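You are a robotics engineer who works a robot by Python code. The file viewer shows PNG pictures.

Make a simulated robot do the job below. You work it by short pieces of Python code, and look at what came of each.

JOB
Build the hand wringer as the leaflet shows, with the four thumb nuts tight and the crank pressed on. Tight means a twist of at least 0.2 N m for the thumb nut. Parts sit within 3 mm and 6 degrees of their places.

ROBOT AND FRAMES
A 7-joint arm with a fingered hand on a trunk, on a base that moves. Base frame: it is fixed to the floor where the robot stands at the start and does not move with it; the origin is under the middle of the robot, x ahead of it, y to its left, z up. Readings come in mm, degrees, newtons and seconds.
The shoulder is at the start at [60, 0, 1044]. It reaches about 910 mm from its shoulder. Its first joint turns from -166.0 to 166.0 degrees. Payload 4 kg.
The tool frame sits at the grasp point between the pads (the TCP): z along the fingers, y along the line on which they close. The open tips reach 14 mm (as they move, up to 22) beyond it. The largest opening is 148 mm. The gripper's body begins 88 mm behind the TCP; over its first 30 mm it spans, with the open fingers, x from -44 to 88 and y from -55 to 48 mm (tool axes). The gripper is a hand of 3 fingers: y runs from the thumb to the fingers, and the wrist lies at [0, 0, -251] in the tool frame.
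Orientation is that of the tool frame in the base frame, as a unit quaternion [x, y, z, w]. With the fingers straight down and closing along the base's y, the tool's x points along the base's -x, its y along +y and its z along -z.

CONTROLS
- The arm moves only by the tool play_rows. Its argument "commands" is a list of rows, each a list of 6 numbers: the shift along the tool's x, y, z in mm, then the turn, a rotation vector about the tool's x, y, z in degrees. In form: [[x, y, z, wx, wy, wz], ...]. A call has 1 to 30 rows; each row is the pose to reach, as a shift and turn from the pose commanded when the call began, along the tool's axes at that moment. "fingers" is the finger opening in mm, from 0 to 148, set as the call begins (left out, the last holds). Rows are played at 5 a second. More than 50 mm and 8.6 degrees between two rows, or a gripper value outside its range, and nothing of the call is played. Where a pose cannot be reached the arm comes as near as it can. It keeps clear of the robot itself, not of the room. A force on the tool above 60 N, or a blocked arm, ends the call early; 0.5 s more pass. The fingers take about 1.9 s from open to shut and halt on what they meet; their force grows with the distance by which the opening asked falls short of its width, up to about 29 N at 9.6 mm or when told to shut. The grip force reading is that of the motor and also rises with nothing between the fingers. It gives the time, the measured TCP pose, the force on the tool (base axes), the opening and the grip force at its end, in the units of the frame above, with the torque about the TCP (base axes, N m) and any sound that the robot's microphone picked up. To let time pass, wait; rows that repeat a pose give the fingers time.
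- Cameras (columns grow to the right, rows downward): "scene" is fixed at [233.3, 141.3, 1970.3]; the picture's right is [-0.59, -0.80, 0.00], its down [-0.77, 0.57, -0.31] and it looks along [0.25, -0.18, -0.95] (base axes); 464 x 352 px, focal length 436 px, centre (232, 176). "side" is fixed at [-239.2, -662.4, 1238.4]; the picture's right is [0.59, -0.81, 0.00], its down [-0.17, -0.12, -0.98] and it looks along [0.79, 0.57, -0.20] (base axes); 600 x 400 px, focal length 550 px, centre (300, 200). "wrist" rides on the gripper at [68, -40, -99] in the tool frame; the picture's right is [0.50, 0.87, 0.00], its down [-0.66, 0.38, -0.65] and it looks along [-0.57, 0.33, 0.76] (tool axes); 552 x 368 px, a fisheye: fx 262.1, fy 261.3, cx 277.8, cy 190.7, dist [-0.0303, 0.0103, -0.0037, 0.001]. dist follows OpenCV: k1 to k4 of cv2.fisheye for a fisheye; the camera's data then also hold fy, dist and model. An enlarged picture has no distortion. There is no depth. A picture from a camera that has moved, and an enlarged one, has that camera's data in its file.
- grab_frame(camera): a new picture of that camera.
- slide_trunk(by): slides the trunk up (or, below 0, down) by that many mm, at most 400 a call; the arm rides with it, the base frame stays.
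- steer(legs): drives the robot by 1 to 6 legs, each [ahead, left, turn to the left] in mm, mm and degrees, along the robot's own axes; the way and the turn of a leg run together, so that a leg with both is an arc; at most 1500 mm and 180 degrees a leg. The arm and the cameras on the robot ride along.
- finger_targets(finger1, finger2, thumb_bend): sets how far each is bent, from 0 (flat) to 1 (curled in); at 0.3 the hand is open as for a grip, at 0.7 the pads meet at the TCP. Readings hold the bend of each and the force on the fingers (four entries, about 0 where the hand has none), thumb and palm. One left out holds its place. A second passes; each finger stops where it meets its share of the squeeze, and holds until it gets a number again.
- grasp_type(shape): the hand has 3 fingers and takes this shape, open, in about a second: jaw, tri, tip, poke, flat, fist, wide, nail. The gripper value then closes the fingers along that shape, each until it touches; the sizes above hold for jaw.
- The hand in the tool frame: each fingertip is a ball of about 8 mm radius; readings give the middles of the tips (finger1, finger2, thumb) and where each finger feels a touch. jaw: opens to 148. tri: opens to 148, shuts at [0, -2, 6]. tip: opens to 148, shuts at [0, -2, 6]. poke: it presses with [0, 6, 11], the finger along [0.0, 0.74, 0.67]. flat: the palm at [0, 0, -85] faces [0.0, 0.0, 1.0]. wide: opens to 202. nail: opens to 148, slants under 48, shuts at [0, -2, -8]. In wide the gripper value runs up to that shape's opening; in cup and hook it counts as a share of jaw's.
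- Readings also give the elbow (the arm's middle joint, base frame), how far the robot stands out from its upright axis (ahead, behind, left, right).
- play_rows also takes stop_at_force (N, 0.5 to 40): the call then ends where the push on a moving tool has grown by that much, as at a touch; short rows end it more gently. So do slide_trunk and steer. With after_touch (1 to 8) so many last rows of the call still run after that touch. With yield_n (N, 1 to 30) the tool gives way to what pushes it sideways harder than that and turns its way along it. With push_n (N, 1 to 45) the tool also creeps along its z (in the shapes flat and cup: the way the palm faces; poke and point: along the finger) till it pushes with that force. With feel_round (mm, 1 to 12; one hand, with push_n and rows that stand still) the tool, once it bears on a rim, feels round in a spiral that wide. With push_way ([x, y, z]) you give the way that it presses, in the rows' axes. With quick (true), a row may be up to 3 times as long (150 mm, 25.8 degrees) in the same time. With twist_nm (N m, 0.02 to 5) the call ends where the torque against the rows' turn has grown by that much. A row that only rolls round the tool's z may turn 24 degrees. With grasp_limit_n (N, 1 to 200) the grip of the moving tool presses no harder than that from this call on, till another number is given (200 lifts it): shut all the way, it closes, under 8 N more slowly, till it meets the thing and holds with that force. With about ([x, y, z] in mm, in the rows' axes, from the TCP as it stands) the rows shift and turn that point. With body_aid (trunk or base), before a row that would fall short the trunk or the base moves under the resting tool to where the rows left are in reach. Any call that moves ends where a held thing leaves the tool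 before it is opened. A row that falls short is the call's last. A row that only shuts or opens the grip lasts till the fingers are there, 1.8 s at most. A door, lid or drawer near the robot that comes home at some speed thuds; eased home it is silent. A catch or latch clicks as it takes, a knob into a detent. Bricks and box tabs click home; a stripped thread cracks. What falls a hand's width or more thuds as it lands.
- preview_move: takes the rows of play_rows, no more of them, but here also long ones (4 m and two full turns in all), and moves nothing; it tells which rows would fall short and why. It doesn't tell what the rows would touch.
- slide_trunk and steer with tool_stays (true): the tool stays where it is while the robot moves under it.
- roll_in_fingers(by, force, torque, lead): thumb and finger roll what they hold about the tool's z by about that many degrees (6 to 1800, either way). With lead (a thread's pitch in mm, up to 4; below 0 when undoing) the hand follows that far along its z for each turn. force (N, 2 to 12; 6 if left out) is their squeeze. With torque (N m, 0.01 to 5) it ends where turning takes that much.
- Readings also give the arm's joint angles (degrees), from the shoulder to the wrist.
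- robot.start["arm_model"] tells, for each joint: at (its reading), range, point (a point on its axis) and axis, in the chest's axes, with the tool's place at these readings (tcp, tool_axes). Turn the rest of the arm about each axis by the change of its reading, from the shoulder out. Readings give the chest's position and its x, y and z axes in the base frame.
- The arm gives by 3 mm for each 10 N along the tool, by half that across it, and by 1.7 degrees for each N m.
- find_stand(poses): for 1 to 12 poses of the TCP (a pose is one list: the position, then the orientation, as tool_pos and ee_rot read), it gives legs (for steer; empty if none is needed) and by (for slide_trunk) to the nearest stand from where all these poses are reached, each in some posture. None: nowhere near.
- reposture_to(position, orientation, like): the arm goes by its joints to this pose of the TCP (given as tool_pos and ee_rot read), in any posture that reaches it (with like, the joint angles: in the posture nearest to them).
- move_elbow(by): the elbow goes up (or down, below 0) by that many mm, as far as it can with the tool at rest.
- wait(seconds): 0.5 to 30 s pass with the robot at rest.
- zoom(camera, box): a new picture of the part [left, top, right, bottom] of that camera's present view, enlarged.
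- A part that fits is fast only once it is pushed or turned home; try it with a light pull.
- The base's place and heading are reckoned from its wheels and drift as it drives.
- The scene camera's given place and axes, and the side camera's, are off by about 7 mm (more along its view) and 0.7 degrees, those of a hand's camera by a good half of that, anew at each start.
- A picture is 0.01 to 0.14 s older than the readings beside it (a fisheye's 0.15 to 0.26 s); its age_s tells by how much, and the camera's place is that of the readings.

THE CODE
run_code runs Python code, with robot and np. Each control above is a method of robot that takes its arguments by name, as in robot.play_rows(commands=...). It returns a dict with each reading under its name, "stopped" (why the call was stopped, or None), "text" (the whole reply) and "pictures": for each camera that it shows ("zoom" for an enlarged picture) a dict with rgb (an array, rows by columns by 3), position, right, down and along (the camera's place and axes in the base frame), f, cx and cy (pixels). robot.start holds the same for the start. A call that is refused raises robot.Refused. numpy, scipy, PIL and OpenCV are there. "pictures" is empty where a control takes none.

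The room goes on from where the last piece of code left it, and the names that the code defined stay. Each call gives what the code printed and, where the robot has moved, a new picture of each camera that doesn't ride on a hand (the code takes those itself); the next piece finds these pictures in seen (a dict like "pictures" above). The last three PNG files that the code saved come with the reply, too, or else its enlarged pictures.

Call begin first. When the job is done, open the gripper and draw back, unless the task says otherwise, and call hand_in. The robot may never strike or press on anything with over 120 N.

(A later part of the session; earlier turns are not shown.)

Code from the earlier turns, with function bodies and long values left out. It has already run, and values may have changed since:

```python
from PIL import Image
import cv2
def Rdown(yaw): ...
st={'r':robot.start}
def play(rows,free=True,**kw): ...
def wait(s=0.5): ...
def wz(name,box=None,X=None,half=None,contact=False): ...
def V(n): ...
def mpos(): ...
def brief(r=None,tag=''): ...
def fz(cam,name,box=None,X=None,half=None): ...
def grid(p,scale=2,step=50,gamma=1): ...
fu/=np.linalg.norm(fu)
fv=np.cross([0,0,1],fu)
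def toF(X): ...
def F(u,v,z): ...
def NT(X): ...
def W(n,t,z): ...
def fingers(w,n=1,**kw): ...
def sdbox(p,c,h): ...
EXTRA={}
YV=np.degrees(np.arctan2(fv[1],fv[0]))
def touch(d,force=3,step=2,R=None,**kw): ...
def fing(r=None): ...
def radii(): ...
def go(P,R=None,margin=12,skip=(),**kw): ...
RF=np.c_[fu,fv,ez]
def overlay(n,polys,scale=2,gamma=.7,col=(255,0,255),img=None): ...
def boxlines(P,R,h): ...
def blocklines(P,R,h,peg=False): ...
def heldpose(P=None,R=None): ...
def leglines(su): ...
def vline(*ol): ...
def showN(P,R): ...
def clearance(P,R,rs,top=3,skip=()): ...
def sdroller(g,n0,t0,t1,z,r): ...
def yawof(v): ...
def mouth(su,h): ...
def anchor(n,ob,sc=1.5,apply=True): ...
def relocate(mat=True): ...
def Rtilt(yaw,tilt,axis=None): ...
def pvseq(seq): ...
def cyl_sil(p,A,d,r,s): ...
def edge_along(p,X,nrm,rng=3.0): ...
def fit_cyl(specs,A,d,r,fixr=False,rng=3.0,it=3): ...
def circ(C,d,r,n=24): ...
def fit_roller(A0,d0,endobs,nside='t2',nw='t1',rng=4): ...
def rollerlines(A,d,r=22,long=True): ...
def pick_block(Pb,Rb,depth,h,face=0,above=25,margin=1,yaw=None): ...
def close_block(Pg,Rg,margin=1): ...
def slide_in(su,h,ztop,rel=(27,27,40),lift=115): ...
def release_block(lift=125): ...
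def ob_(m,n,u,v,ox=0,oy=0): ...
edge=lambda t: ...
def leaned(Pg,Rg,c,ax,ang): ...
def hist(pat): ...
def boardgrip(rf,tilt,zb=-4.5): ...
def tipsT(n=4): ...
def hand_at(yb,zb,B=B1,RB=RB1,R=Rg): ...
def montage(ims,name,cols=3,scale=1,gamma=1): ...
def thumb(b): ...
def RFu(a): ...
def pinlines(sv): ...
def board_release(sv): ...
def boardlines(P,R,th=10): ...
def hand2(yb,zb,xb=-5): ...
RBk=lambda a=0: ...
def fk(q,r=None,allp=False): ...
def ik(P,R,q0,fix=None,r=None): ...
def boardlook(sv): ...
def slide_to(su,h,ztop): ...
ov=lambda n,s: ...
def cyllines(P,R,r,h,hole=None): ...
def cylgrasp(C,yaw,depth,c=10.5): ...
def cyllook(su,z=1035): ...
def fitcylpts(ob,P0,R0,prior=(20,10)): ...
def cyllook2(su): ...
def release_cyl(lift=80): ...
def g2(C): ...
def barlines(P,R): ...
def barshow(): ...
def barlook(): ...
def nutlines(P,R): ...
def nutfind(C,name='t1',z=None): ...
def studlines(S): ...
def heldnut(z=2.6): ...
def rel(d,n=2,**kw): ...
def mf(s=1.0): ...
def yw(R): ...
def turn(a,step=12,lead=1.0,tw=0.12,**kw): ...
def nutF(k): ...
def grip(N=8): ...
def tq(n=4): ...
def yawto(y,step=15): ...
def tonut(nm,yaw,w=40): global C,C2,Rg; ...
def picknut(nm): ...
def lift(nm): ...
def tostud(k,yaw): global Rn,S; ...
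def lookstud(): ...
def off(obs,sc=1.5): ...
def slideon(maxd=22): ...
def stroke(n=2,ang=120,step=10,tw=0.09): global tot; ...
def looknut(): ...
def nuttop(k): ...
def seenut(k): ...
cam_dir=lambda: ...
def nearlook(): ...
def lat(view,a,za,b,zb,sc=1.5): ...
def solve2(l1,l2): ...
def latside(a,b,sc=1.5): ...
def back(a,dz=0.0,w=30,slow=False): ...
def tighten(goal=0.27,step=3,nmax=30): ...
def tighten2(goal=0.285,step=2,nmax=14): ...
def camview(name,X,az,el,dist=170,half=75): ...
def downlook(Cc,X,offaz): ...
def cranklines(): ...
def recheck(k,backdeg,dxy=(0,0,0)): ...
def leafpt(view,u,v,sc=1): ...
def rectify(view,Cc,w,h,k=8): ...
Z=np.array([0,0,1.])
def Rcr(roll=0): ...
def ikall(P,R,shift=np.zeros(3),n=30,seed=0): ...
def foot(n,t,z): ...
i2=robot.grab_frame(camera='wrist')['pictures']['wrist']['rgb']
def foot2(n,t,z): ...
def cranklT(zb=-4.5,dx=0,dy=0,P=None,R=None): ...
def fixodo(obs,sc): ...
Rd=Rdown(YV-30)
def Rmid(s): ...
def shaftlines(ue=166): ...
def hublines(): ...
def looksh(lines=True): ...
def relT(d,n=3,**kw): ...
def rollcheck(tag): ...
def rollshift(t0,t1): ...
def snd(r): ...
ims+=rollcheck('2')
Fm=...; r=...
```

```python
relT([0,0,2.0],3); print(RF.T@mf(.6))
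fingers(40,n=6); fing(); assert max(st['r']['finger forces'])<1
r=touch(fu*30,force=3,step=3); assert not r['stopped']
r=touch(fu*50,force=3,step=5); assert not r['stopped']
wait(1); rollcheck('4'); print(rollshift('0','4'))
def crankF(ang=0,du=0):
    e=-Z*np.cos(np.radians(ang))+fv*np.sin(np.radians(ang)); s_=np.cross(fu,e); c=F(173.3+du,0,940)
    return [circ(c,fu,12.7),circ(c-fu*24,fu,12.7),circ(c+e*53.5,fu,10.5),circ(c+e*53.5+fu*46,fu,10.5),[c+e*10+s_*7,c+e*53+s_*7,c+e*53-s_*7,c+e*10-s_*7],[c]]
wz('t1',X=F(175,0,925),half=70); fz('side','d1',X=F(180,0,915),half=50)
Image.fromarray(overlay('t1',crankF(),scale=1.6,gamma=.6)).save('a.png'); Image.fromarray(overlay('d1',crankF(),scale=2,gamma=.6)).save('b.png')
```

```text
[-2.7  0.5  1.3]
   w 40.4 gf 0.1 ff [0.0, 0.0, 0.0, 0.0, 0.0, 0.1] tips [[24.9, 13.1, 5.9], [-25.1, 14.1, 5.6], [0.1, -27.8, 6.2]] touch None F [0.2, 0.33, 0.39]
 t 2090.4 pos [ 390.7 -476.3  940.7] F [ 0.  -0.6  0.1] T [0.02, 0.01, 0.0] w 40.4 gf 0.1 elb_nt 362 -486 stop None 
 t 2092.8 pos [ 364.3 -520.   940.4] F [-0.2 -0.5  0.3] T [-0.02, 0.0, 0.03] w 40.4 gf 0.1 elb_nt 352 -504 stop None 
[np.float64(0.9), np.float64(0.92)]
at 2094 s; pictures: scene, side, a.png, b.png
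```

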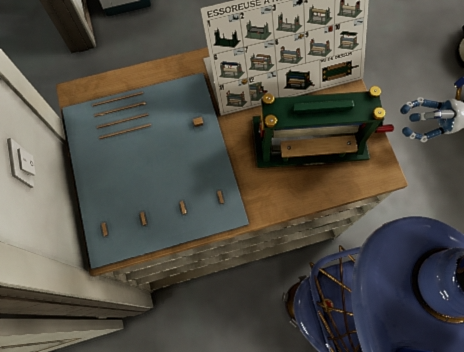

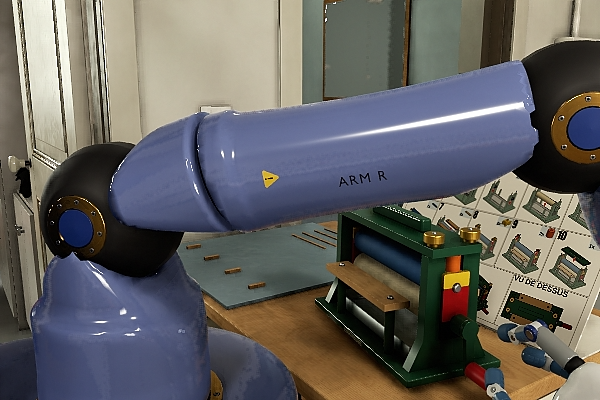

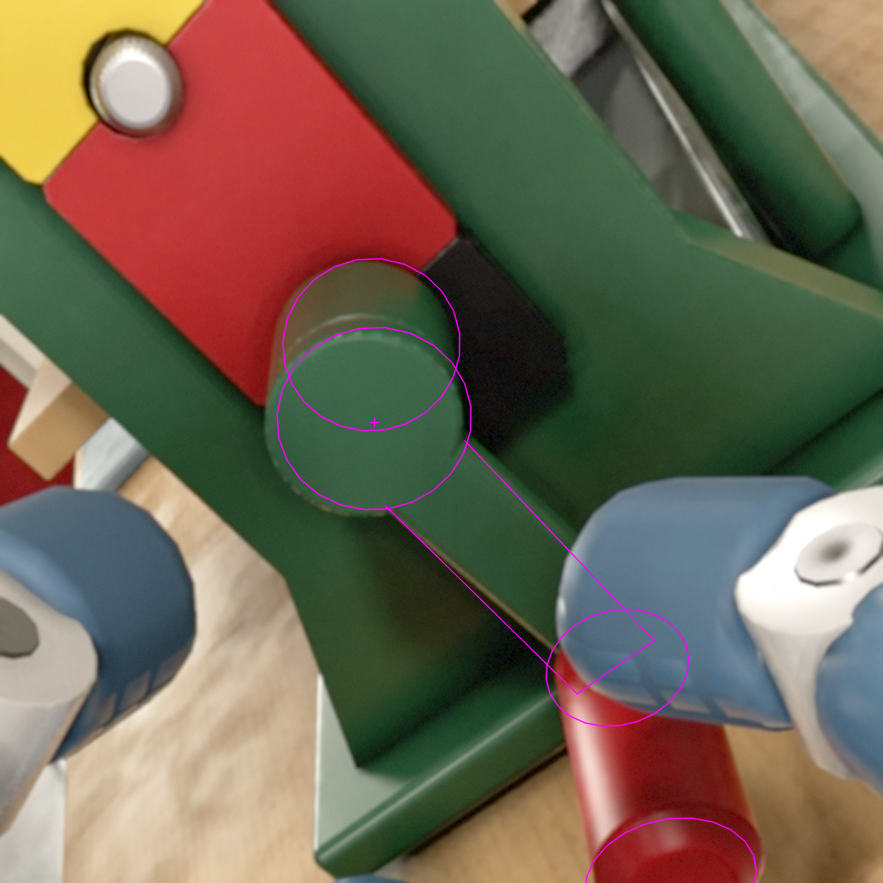

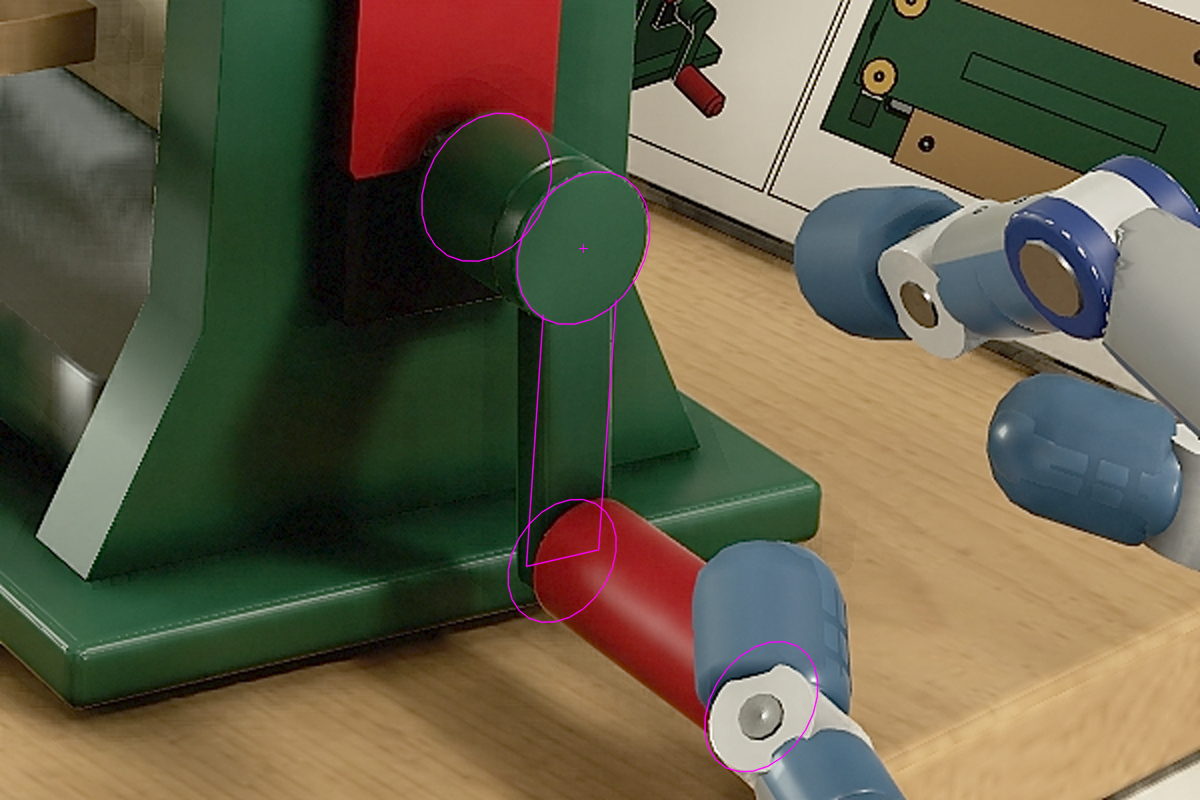

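```python
r=touch(-fu*50,force=3,step=5); assert not r['stopped']
r=touch(-fu*29,force=2.5,step=2); assert not r['stopped']
wait(); fing(); print(toF(mpos()))
r=fingers(30,n=2); r=fingers(0,n=6,grasp_limit_n=8); fing(); print(RF.T@mf(.6))
def armview(tag):
    fz('side','d1',X=F(175,0,915),half=40); return overlay('d1',crankF(),scale=1.5,gamma=.55)
i0=armview(0)
r=play([[0,0,0,0,0,a] for a in (1,2,3,3.5,3.5,3.5)],free=False); brief(); i1=armview(1)
montage([i0,i1],'b.png',cols=2)
```

```text
t 2096.2 pos [ 390.6 -475.7  940.9] F [-0.9 -0.2  0.3] T [0.01, 0.0, -0.01] w 40.4 gf 0.0 elb_nt 362 -488 stop None 
 t 2099.7 pos [ 407.  -452.1  940. ] F [-0.3  0.7 -0.2] T [0.0, 0.0, 0.02] w 40.4 gf 0.1 elb_nt 368 -478 stop None 
   w 40.4 gf 0.1 ff [0.0, 0.0, 0.1, 0.1, 0.0, 0.1] tips [[24.9, 13.1, 5.9], [-25.1, 14.1, 5.6], [0.1, -27.8, 6.2]] touch None F [-0.21, 0.26, 0.14]
[167.9   0.1 939.7]
   w 19.4 gf 5.1 ff [4.4, 5.7, 0.0, 0.1, 6.6, 0.1] tips [[15.0, 9.1, 5.6], [-15.7, 9.1, 6.5], [-0.5, -17.6, 5.4]] touch [[9.3, 5.5, 6.2], [-10.6, 6.7, 6.2], [0.4, -13.7, 5.7]] F [-0.35, 0.81, 0.7]
[-0.4 -1.5  1.1]
 t 2104.8 pos [ 406.9 -452.1  940.1] F [-1.1  0.1  1. ] T [0.02, -0.02, -0.01] w 19.2 gf 5.6 elb_nt 367 -476 stop None
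at 2105 s; pictures: scene, side, b.png
```

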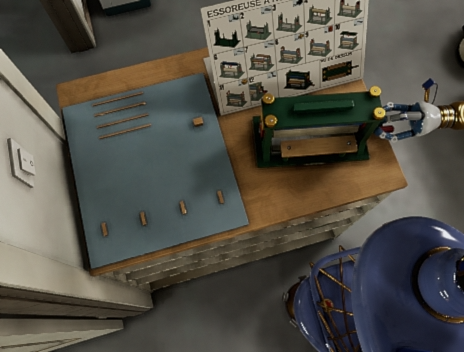

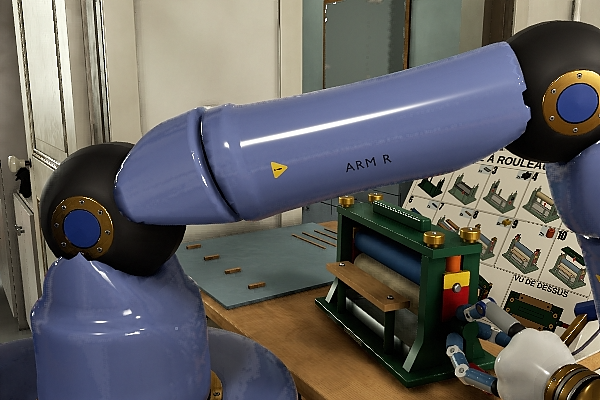

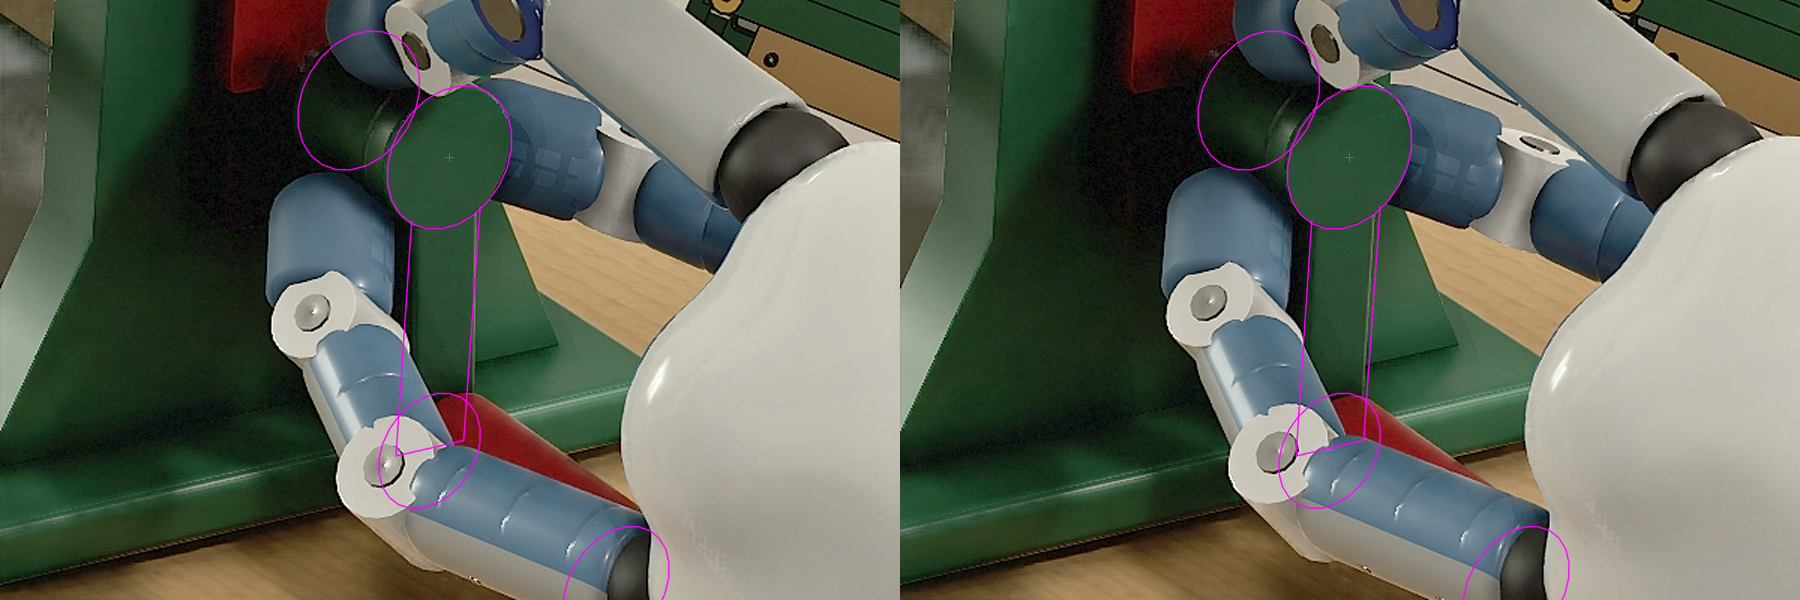

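```python
fingers(40,n=6); fing(); assert max(st['r']['finger forces'])<1
r=touch(fu*30,force=3,step=3); assert not r['stopped']
r=touch(fu*60,force=3,step=5); assert not r['stopped']
EXTRA['crankF']=lambda f,g: np.minimum(sdbox(f,[161,0,914],[13,13,40]),sdbox(f,[198,0,886.5],[26,11,11]))
go(F(275,0,1000),Rcr(-60),step=15,astep=7,hold=3,quiet=True); wait(1); rollcheck('5'); print(rollshift('0','5'))
wz('t1',X=F(140,0,985),half=100); fz('side','d1',X=F(150,0,955),half=85)
Image.fromarray(overlay('t1',[],scale=1.8,gamma=.7)).save('a.png'); Image.fromarray(overlay('d1',crankF(),scale=2,gamma=.6)).save('b.png')
```

```text
w 39.9 gf 0.0 ff [0.1, 0.1, 0.0, 0.1, 0.1, 0.0] tips [[23.6, 13.7, 5.3], [-24.0, 13.8, 6.3], [-0.3, -27.0, 5.8]] touch None F [-0.17, -0.18, 0.27]
 t 2109.9 pos [ 389.3 -475.8  939.9] F [-0.1  0.2 -0.2] T [0.02, -0.05, 0.0] w 39.9 gf 0.1 elb_nt 364 -486 stop None 
 t 2112.9 pos [ 357.4 -528.5  940.9] F [-1.  -0.5 -0.1] T [0.02, 0.0, -0.01] w 39.9 gf 0.0 elb_nt 347 -509 stop None 
[np.float64(0.91), np.float64(0.92)]
at 2116 s; pictures: scene, side, a.png, b.png
```

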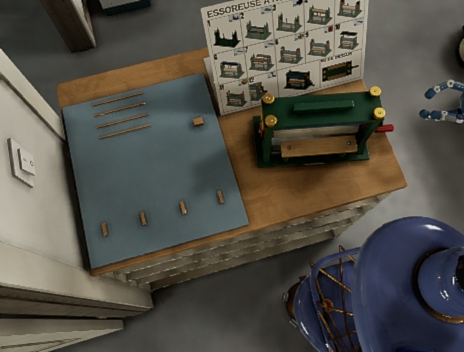

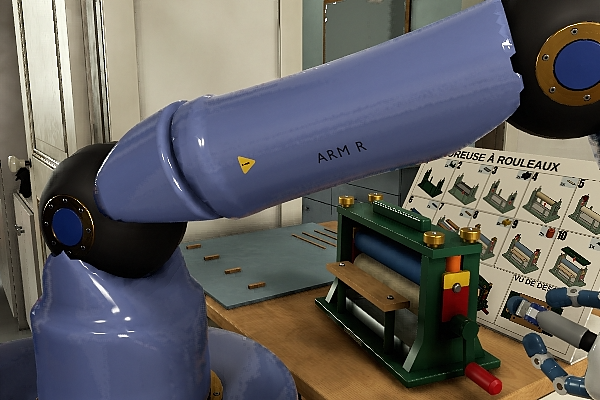

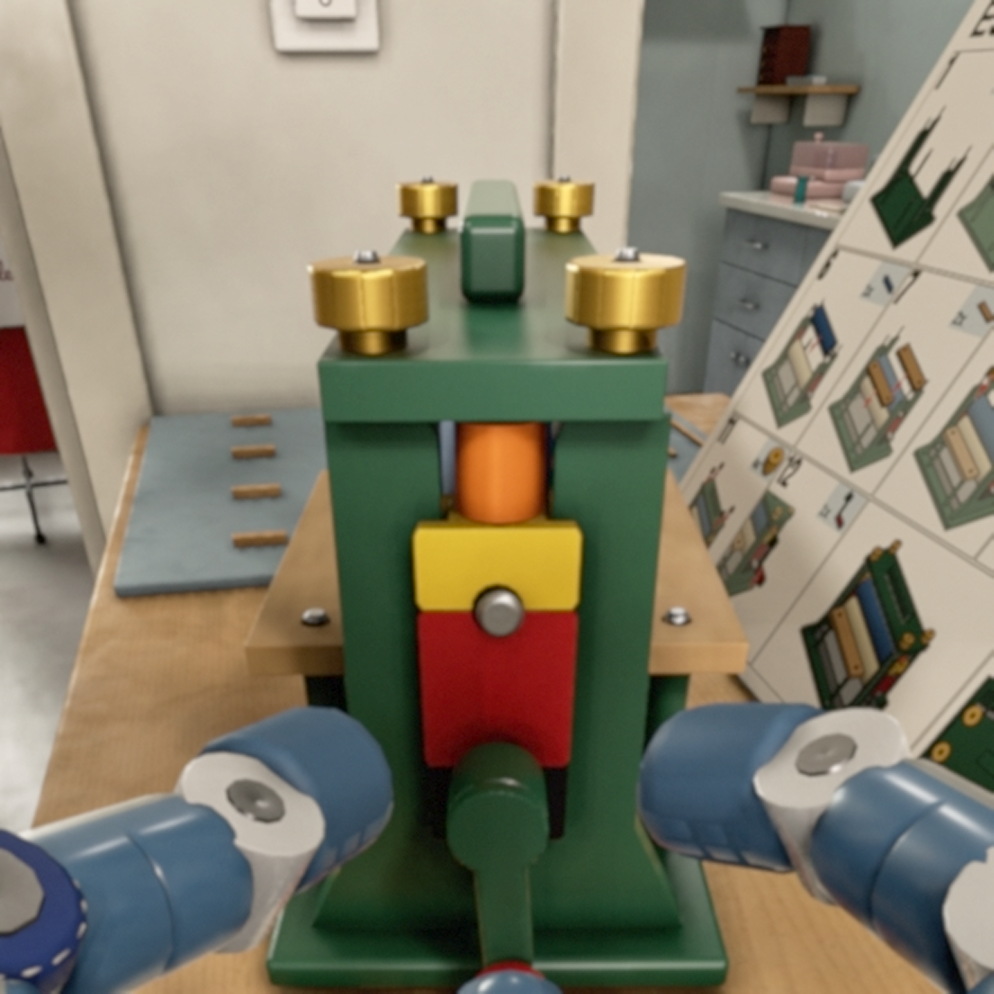

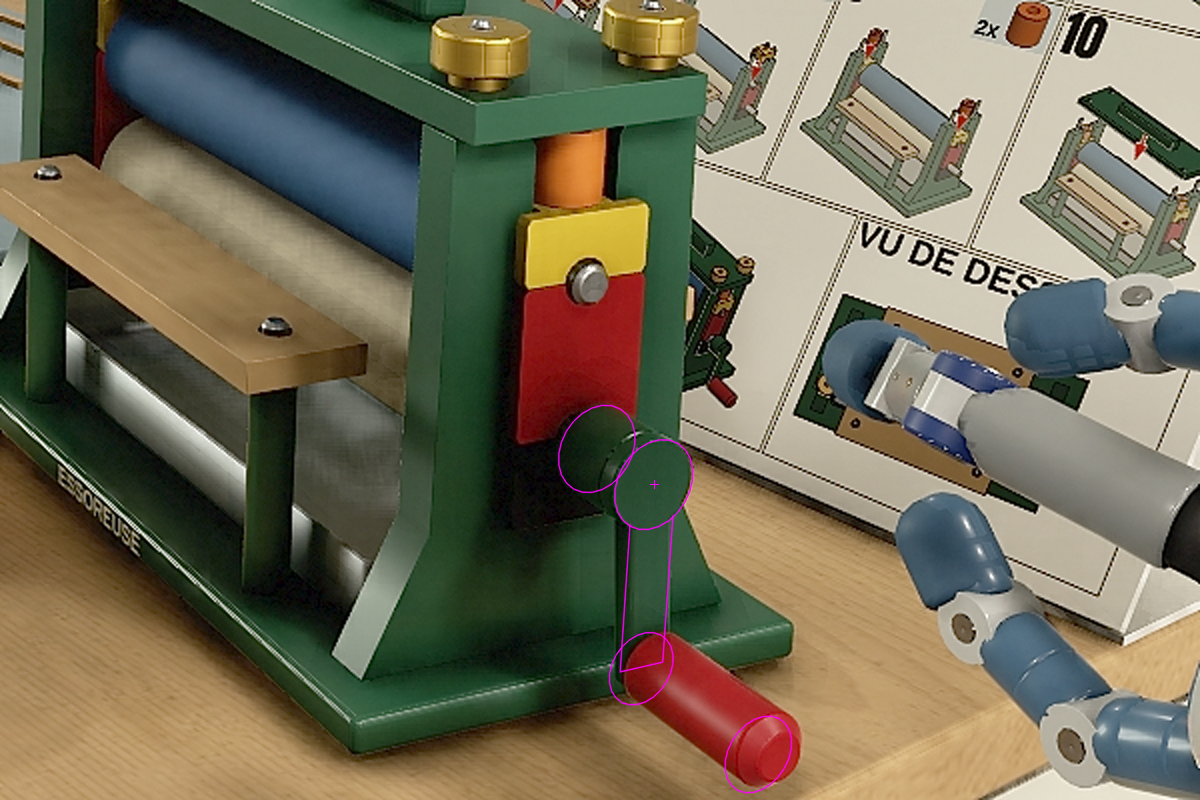

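```python
Rc=Rcr(-19)
go(F(258,0,940.5),Rc,step=12,astep=7,quiet=True,margin=2); go(F(235,0,940.5),Rc,step=4,hold=3,quiet=True,margin=0)
r=go(F(196,-.5,940.5),Rc,step=4,margin=-1,stop_at_force=3,free=False,quiet=True); assert not r['stopped']
r=go(F(167.5,-.5,940.3),Rc,step=2,margin=-1,stop_at_force=2.5,free=False,hold=2); assert not r['stopped']
r=fingers(30,n=2); r=fingers(0,n=6,grasp_limit_n=10); fing(); print(RF.T@mf(.6))
i0=armview(0)
r=play([[0,0,0,0,0,a] for a in (1.5,3,4.5,6,7,7,7)],free=False); brief(); i1=armview(1)
fingers(40,n=6); fing(); wait(2); i2=armview(2)
montage([i[:,200:700] for i in (i0,i1,i2)],'b.png',cols=3)
```

```text
Traceback (most recent call last):
  File "code293", line 4, in <module>
    r=go(F(167.5,-.5,940.3),Rc,step=2,margin=-1,stop_at_force=2.5,free=False,hold=2); assert not r['stopped']
  File "code39", line 14, in go
    if c[0]<margin: raise RuntimeError('clearance %s'%(c,))
                    ^^^^^^^^^^^^^^^^^^^^^^^^^^^^^^^^^^^^^^^
RuntimeError: clearance (-2.3, 'crankF', 12)
at 2122 s; pictures: scene, side
```

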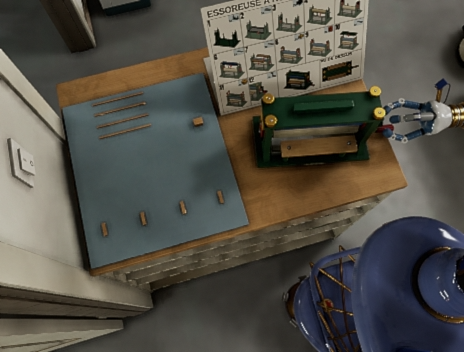

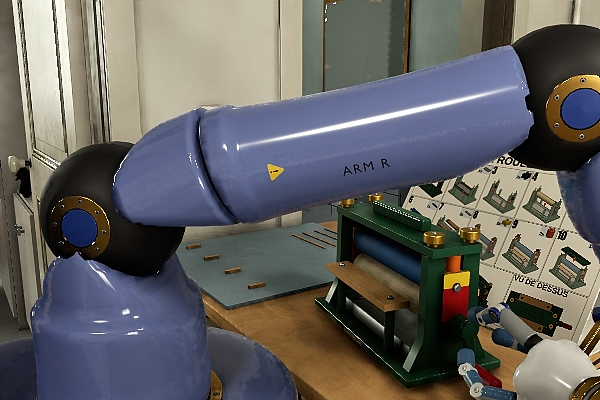

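```python
def _cr(f,g):
    hub=np.maximum(np.hypot(f[:,1],f[:,2]-940)-13,np.abs(f[:,0]-161)-12.5); han=np.maximum(np.hypot(f[:,1]-2.5,f[:,2]-886.5)-10.7,np.abs(f[:,0]-198)-25.5)
    return np.minimum(np.minimum(hub,han),sdbox(f,[170,1,910],[3.2,7.5,30]))
EXTRA['crankF']=_cr; Rc=Rcr(-16)
r=go(F(190,-.5,940.4),Rc,step=3,margin=0,free=False,quiet=True)
r=go(F(167.5,-.5,940.3),Rc,step=2,margin=0,stop_at_force=2.5,free=False,hold=2); assert not r['stopped']
r=fingers(30,n=2); r=fingers(0,n=6,grasp_limit_n=10); fing(); print(RF.T@mf(.6))
i0=armview(0)
r=play([[0,0,0,0,0,a] for a in (1.5,3,4.5,6,7,7,7)],free=False); brief(); i1=armview(1)
fingers(40,n=6); fing(); wait(2); i2=armview(2)
montage([i[:,200:700] for i in (i0,i1,i2)],'b.png',cols=3)
```

```text
t 2125.9 pos [ 408.3 -452.2  938.5] F [-0.3  0.2  0.5] T [-0.02, 0.01, -0.02] w 39.9 gf 0.0 elb_nt 371 -476 stop None 
   w 21.6 gf 6.9 ff [5.9, 5.9, 0.1, 0.0, 6.7, 0.1] tips [[15.2, 7.5, 6.6], [-17.1, 8.3, 5.3], [1.1, -18.9, 5.8]] touch [[9.5, 5.8, 6.3], [-12.2, 6.9, 4.6], [0.3, -13.1, 6.3]] F [0.05, 0.09, 0.48]
[-0.9  0.2  0.8]
 t 2130.7 pos [ 408.7 -452.6  938.9] F [ 1.3  1.  -0.4] T [0.0, -0.02, -0.03] w 21.3 gf 6.8 elb_nt 372 -474 stop None 
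   w 38.9 gf 0.1 ff [0.0, 0.0, 0.1, 0.0, 0.0, 0.0] tips [[23.7, 13.8, 6.3], [-25.7, 13.9, 5.2], [0.2, -27.5, 6.6]] touch None F [0.15, 0.3, -0.38]
at 2135 s; pictures: scene, side, b.png
```

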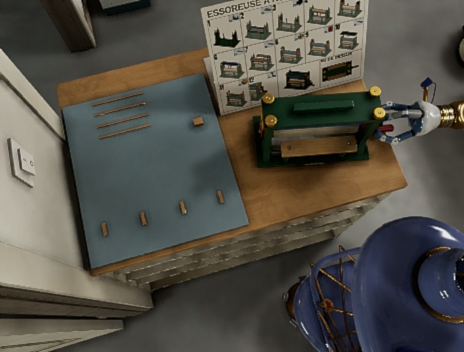

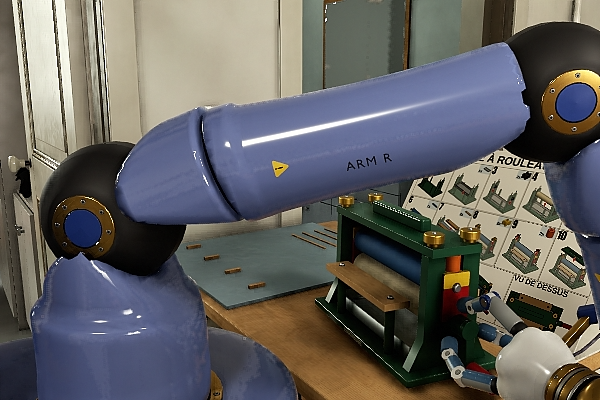

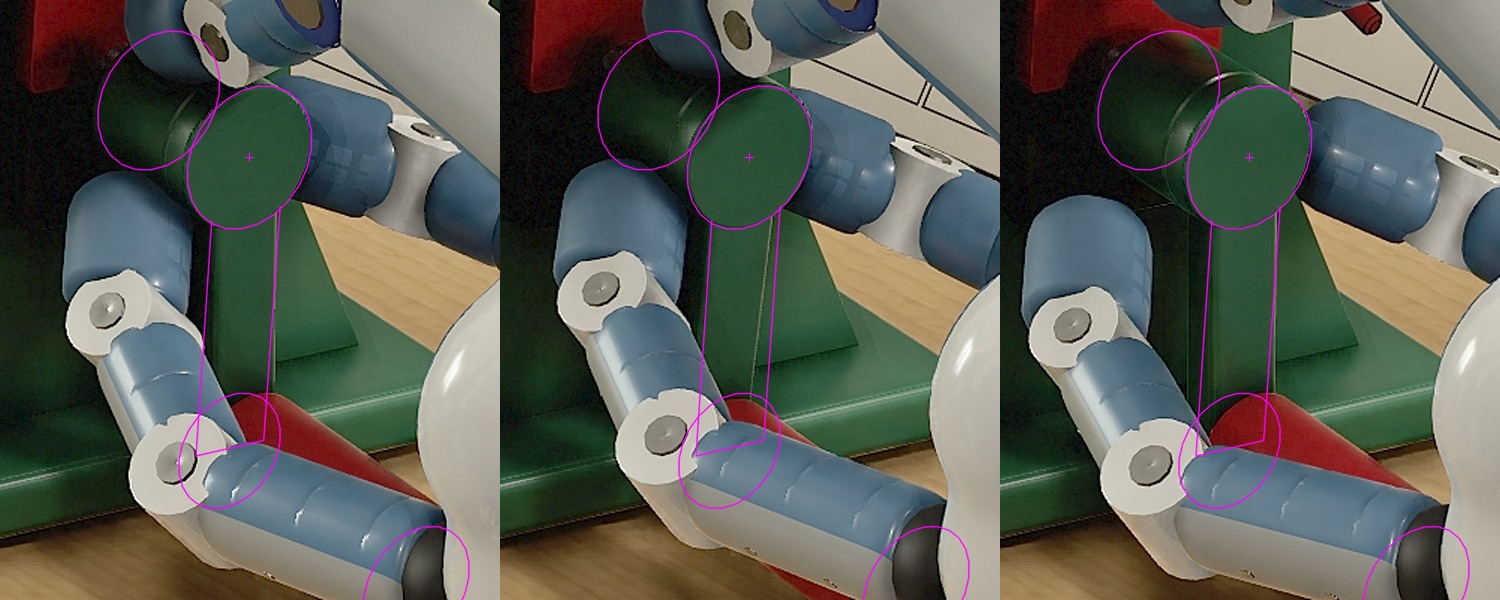

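```python
r=touch(fu*30,force=3,step=3); assert not r['stopped']
r=touch(fu*60,force=3,step=5); assert not r['stopped']
Rc=Rcr(-60); go(F(265,0,1000),Rc,step=15,astep=7,quiet=True)
go(F(265,0,1040),Rmid(.66),step=20,astep=6,quiet=True); go(F(265,0,1080),Rmid(.33),step=20,astep=6,quiet=True); go(F(270,0,1125),Rd,step=20,astep=6,quiet=True)
rollcheck('6'); print(rollshift('0','6'),st['r']['joint angles'])
fingers(100,n=6)
go(F(120,-60,1140),Rdown(YV+30),step=30,astep=7,quiet=True); go(F(0,-110,1140),Rdown(YV+60),step=30,astep=7,hold=2,quiet=True); wait()
wz('t1',X=F(0,0,980),half=150); Image.fromarray(grid(V('t1'),2,gamma=.7)[::-1,::-1]).save('a.png')
P,R=downlook(F(-290,-40,1090),F(-135,0,980),0); print(NT(P),yw(R)+90,clearance(P,R,radii(),2))
```

```text
t 2137.5 pos [ 390.3 -477.7  940. ] F [ 0.7  1.  -0.7] T [0.01, -0.01, 0.01] w 38.9 gf 0.1 elb_nt 363 -486 stop None 
 t 2140.4 pos [ 357.8 -528.1  941.3] F [-0.2  0.1 -0.6] T [0.0, -0.03, 0.03] w 38.9 gf 0.1 elb_nt 345 -507 stop None 
[np.float64(0.96), np.float64(0.55)] [15.7, 11.6, -0.6, 100.6, 0.3, 67.6, 24.5]
[596.7  96.3 991. ] -47.59496525886749 [(-1.3, 'barF', 10), (1.6, 'yelF', 11)]
at 2153 s; pictures: scene, side, a.png
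```

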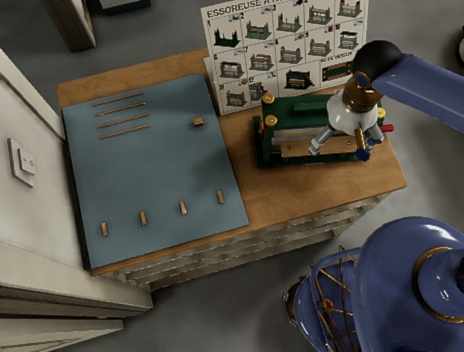

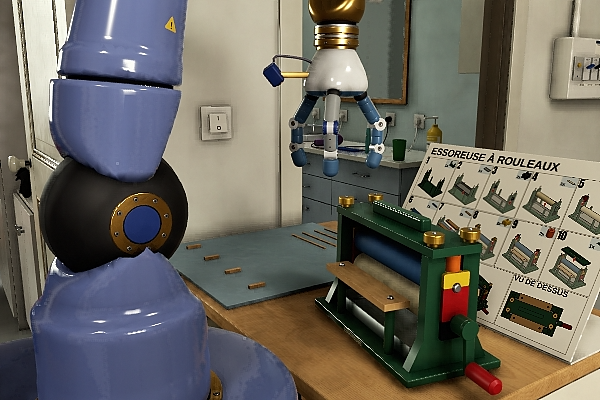

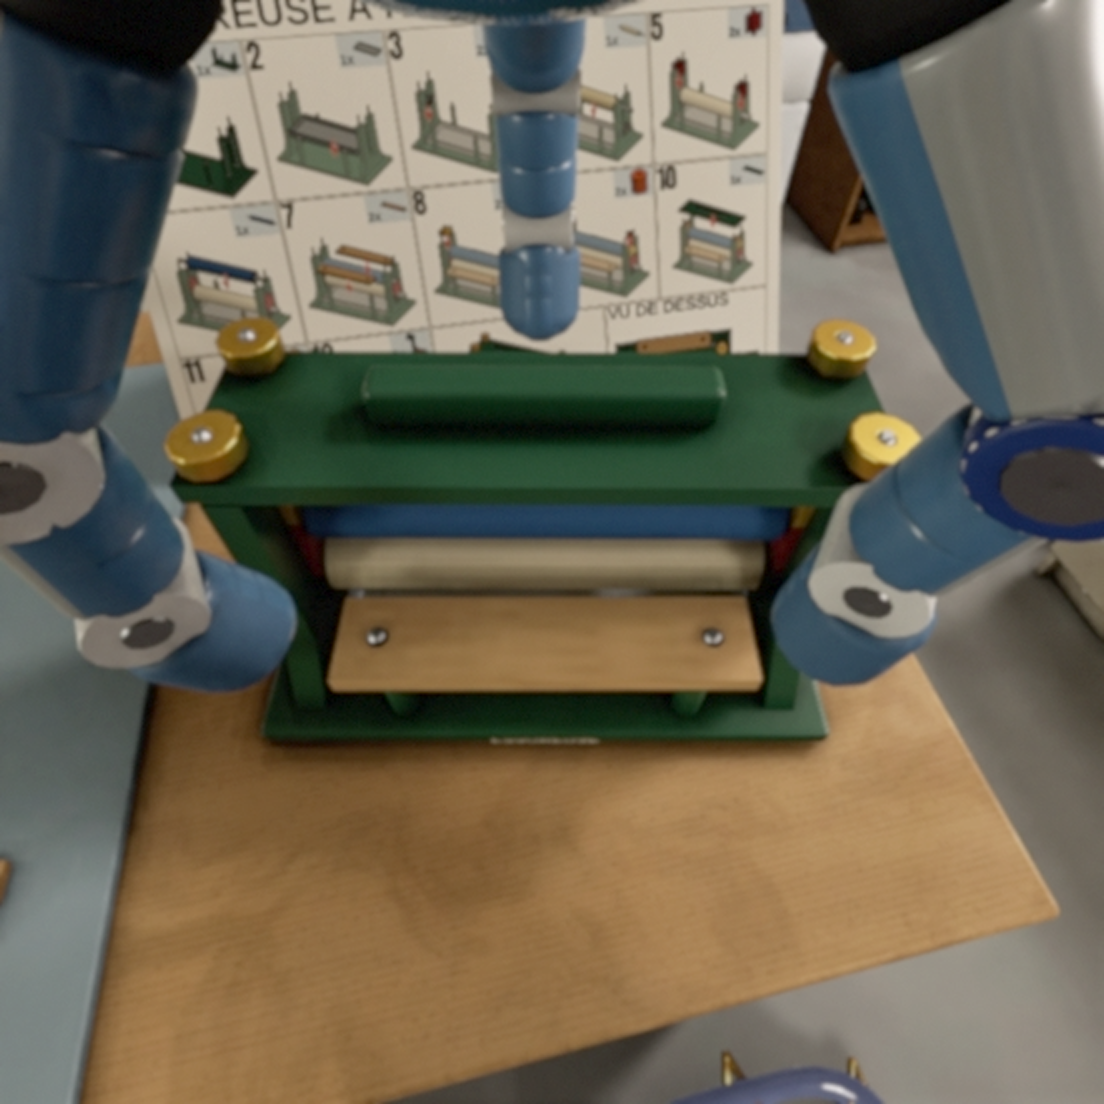

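```python
P,R=downlook(F(-270,-150,1130),F(-135,0,975),0); print(NT(P),yw(R)+90,clearance(P,R,radii(),2))
go(np.r_[P[:2],1140],R,step=30,astep=7,quiet=True); go(P+[0,0,10],R,step=20,hold=2,quiet=True,margin=25); wait()
wz('t1',X=F(-135,0,970),half=85); Image.fromarray(grid(V('t1'),1.8,gamma=.6)[::-1,::-1]).save('a.png')
go(np.r_[P[:2],1170],step=30,quiet=True)
go(W(340,-330,1200),Rdown(0),step=30,astep=7,quiet=True); fingers(148,n=8); wait(3); brief()
fz('side','d1',X=F(30,0,955),half=112); Image.fromarray(overlay('d1',[],scale=2,gamma=.7)).save('b.png')
fz('scene','s1',box=[40,0,440,300]); Image.fromarray(overlay('s1',[],scale=2,gamma=.7)).save('c.png')
```

```text
[ 527.7  114.5 1031. ] -14.052471854750024 [(24.7, 'barF', 11), (27.4, 'nutLF', 11)]
 t 2168.2 pos [ 200.5 -428.9 1200.2] F [-0.7  0.5 -0.3] T [-0.02, 0.03, 0.06] w 148.1 gf 0.1 elb_nt 25 -270 stop None
at 2168 s; pictures: scene, side, a.png, b.png, c.png
```

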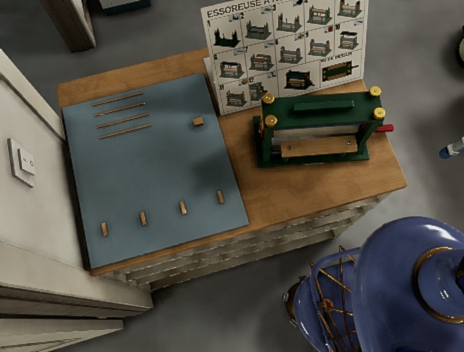

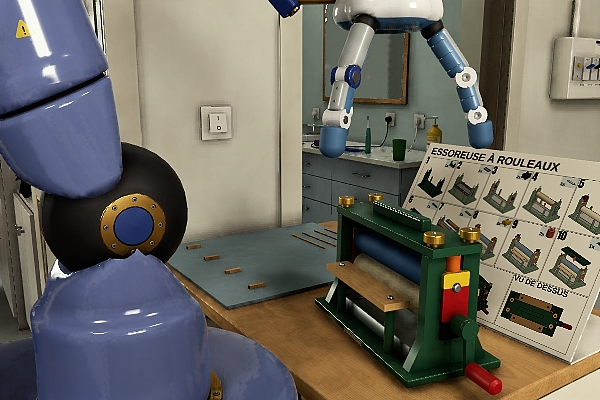

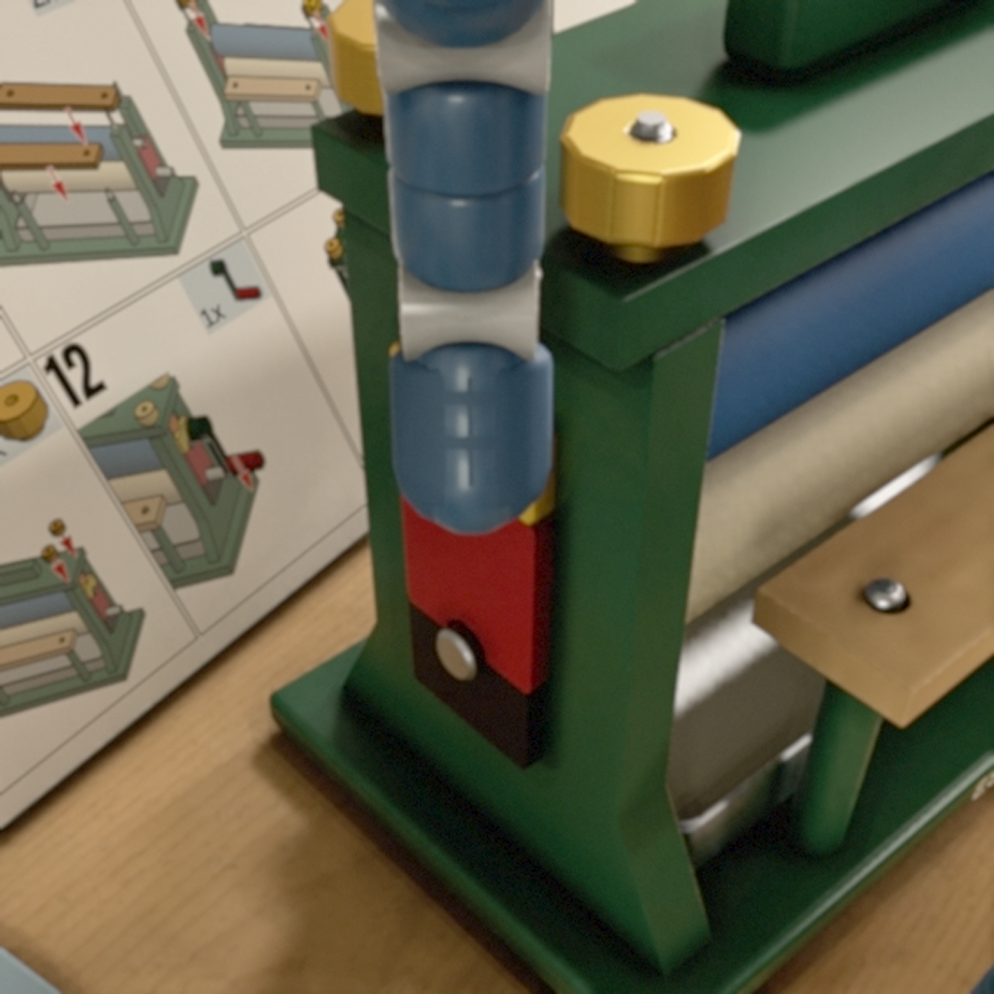

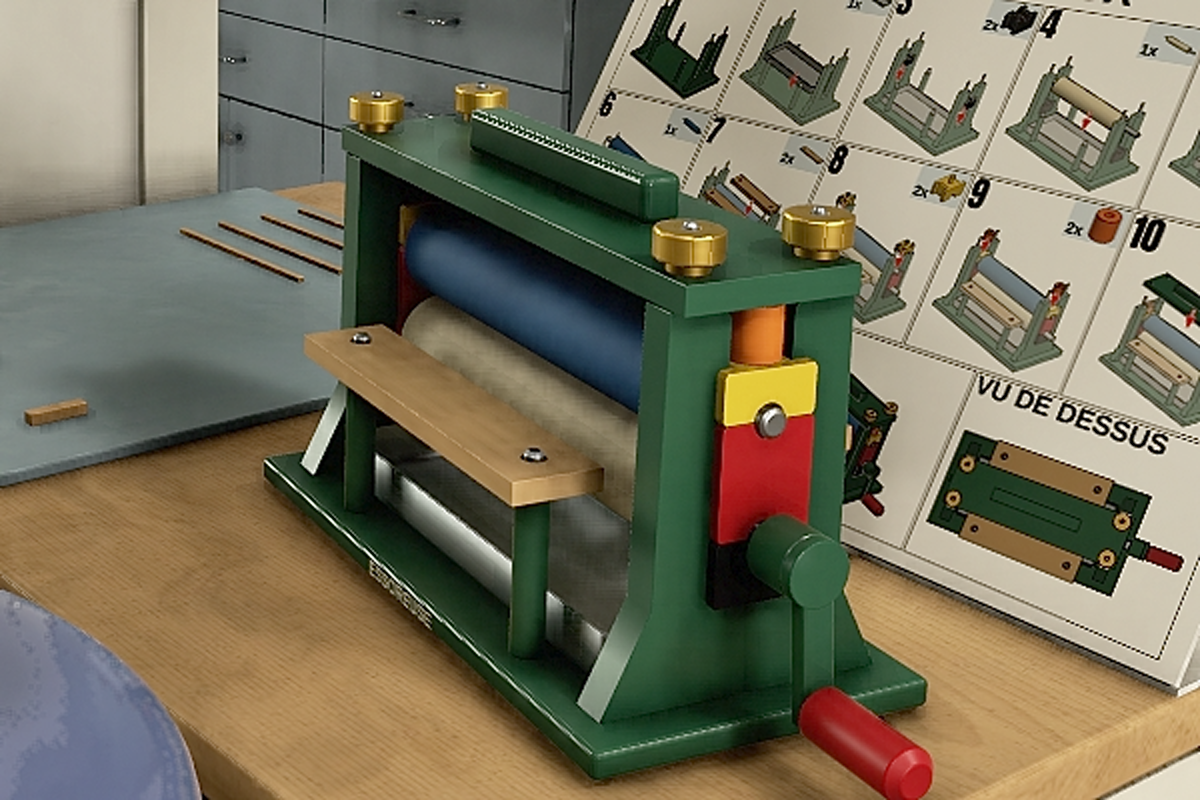

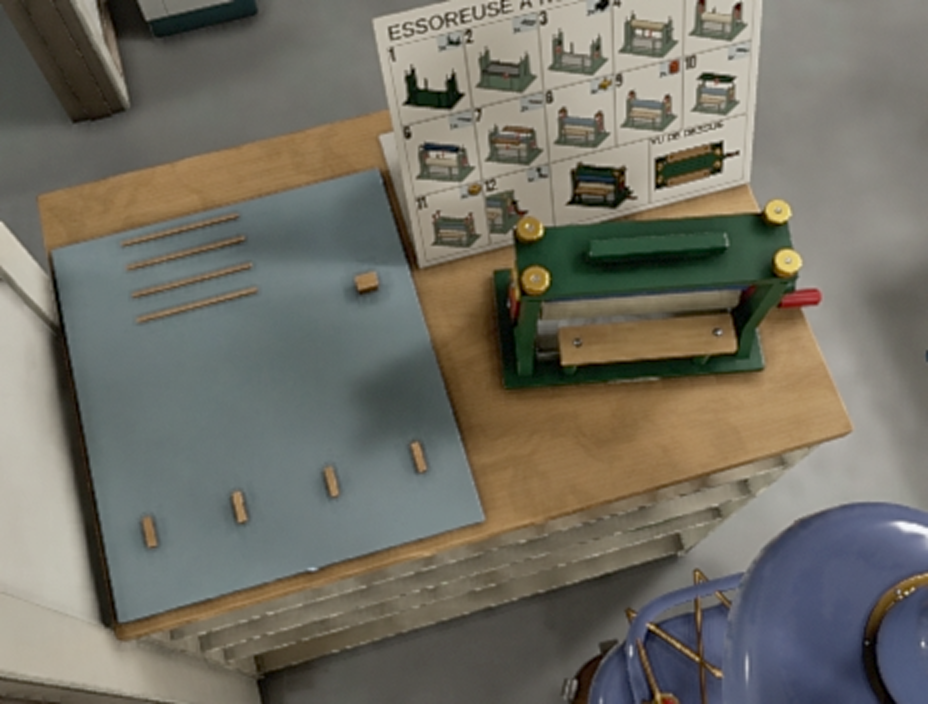

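Request:
hand_in()

```text
Handed in.
```

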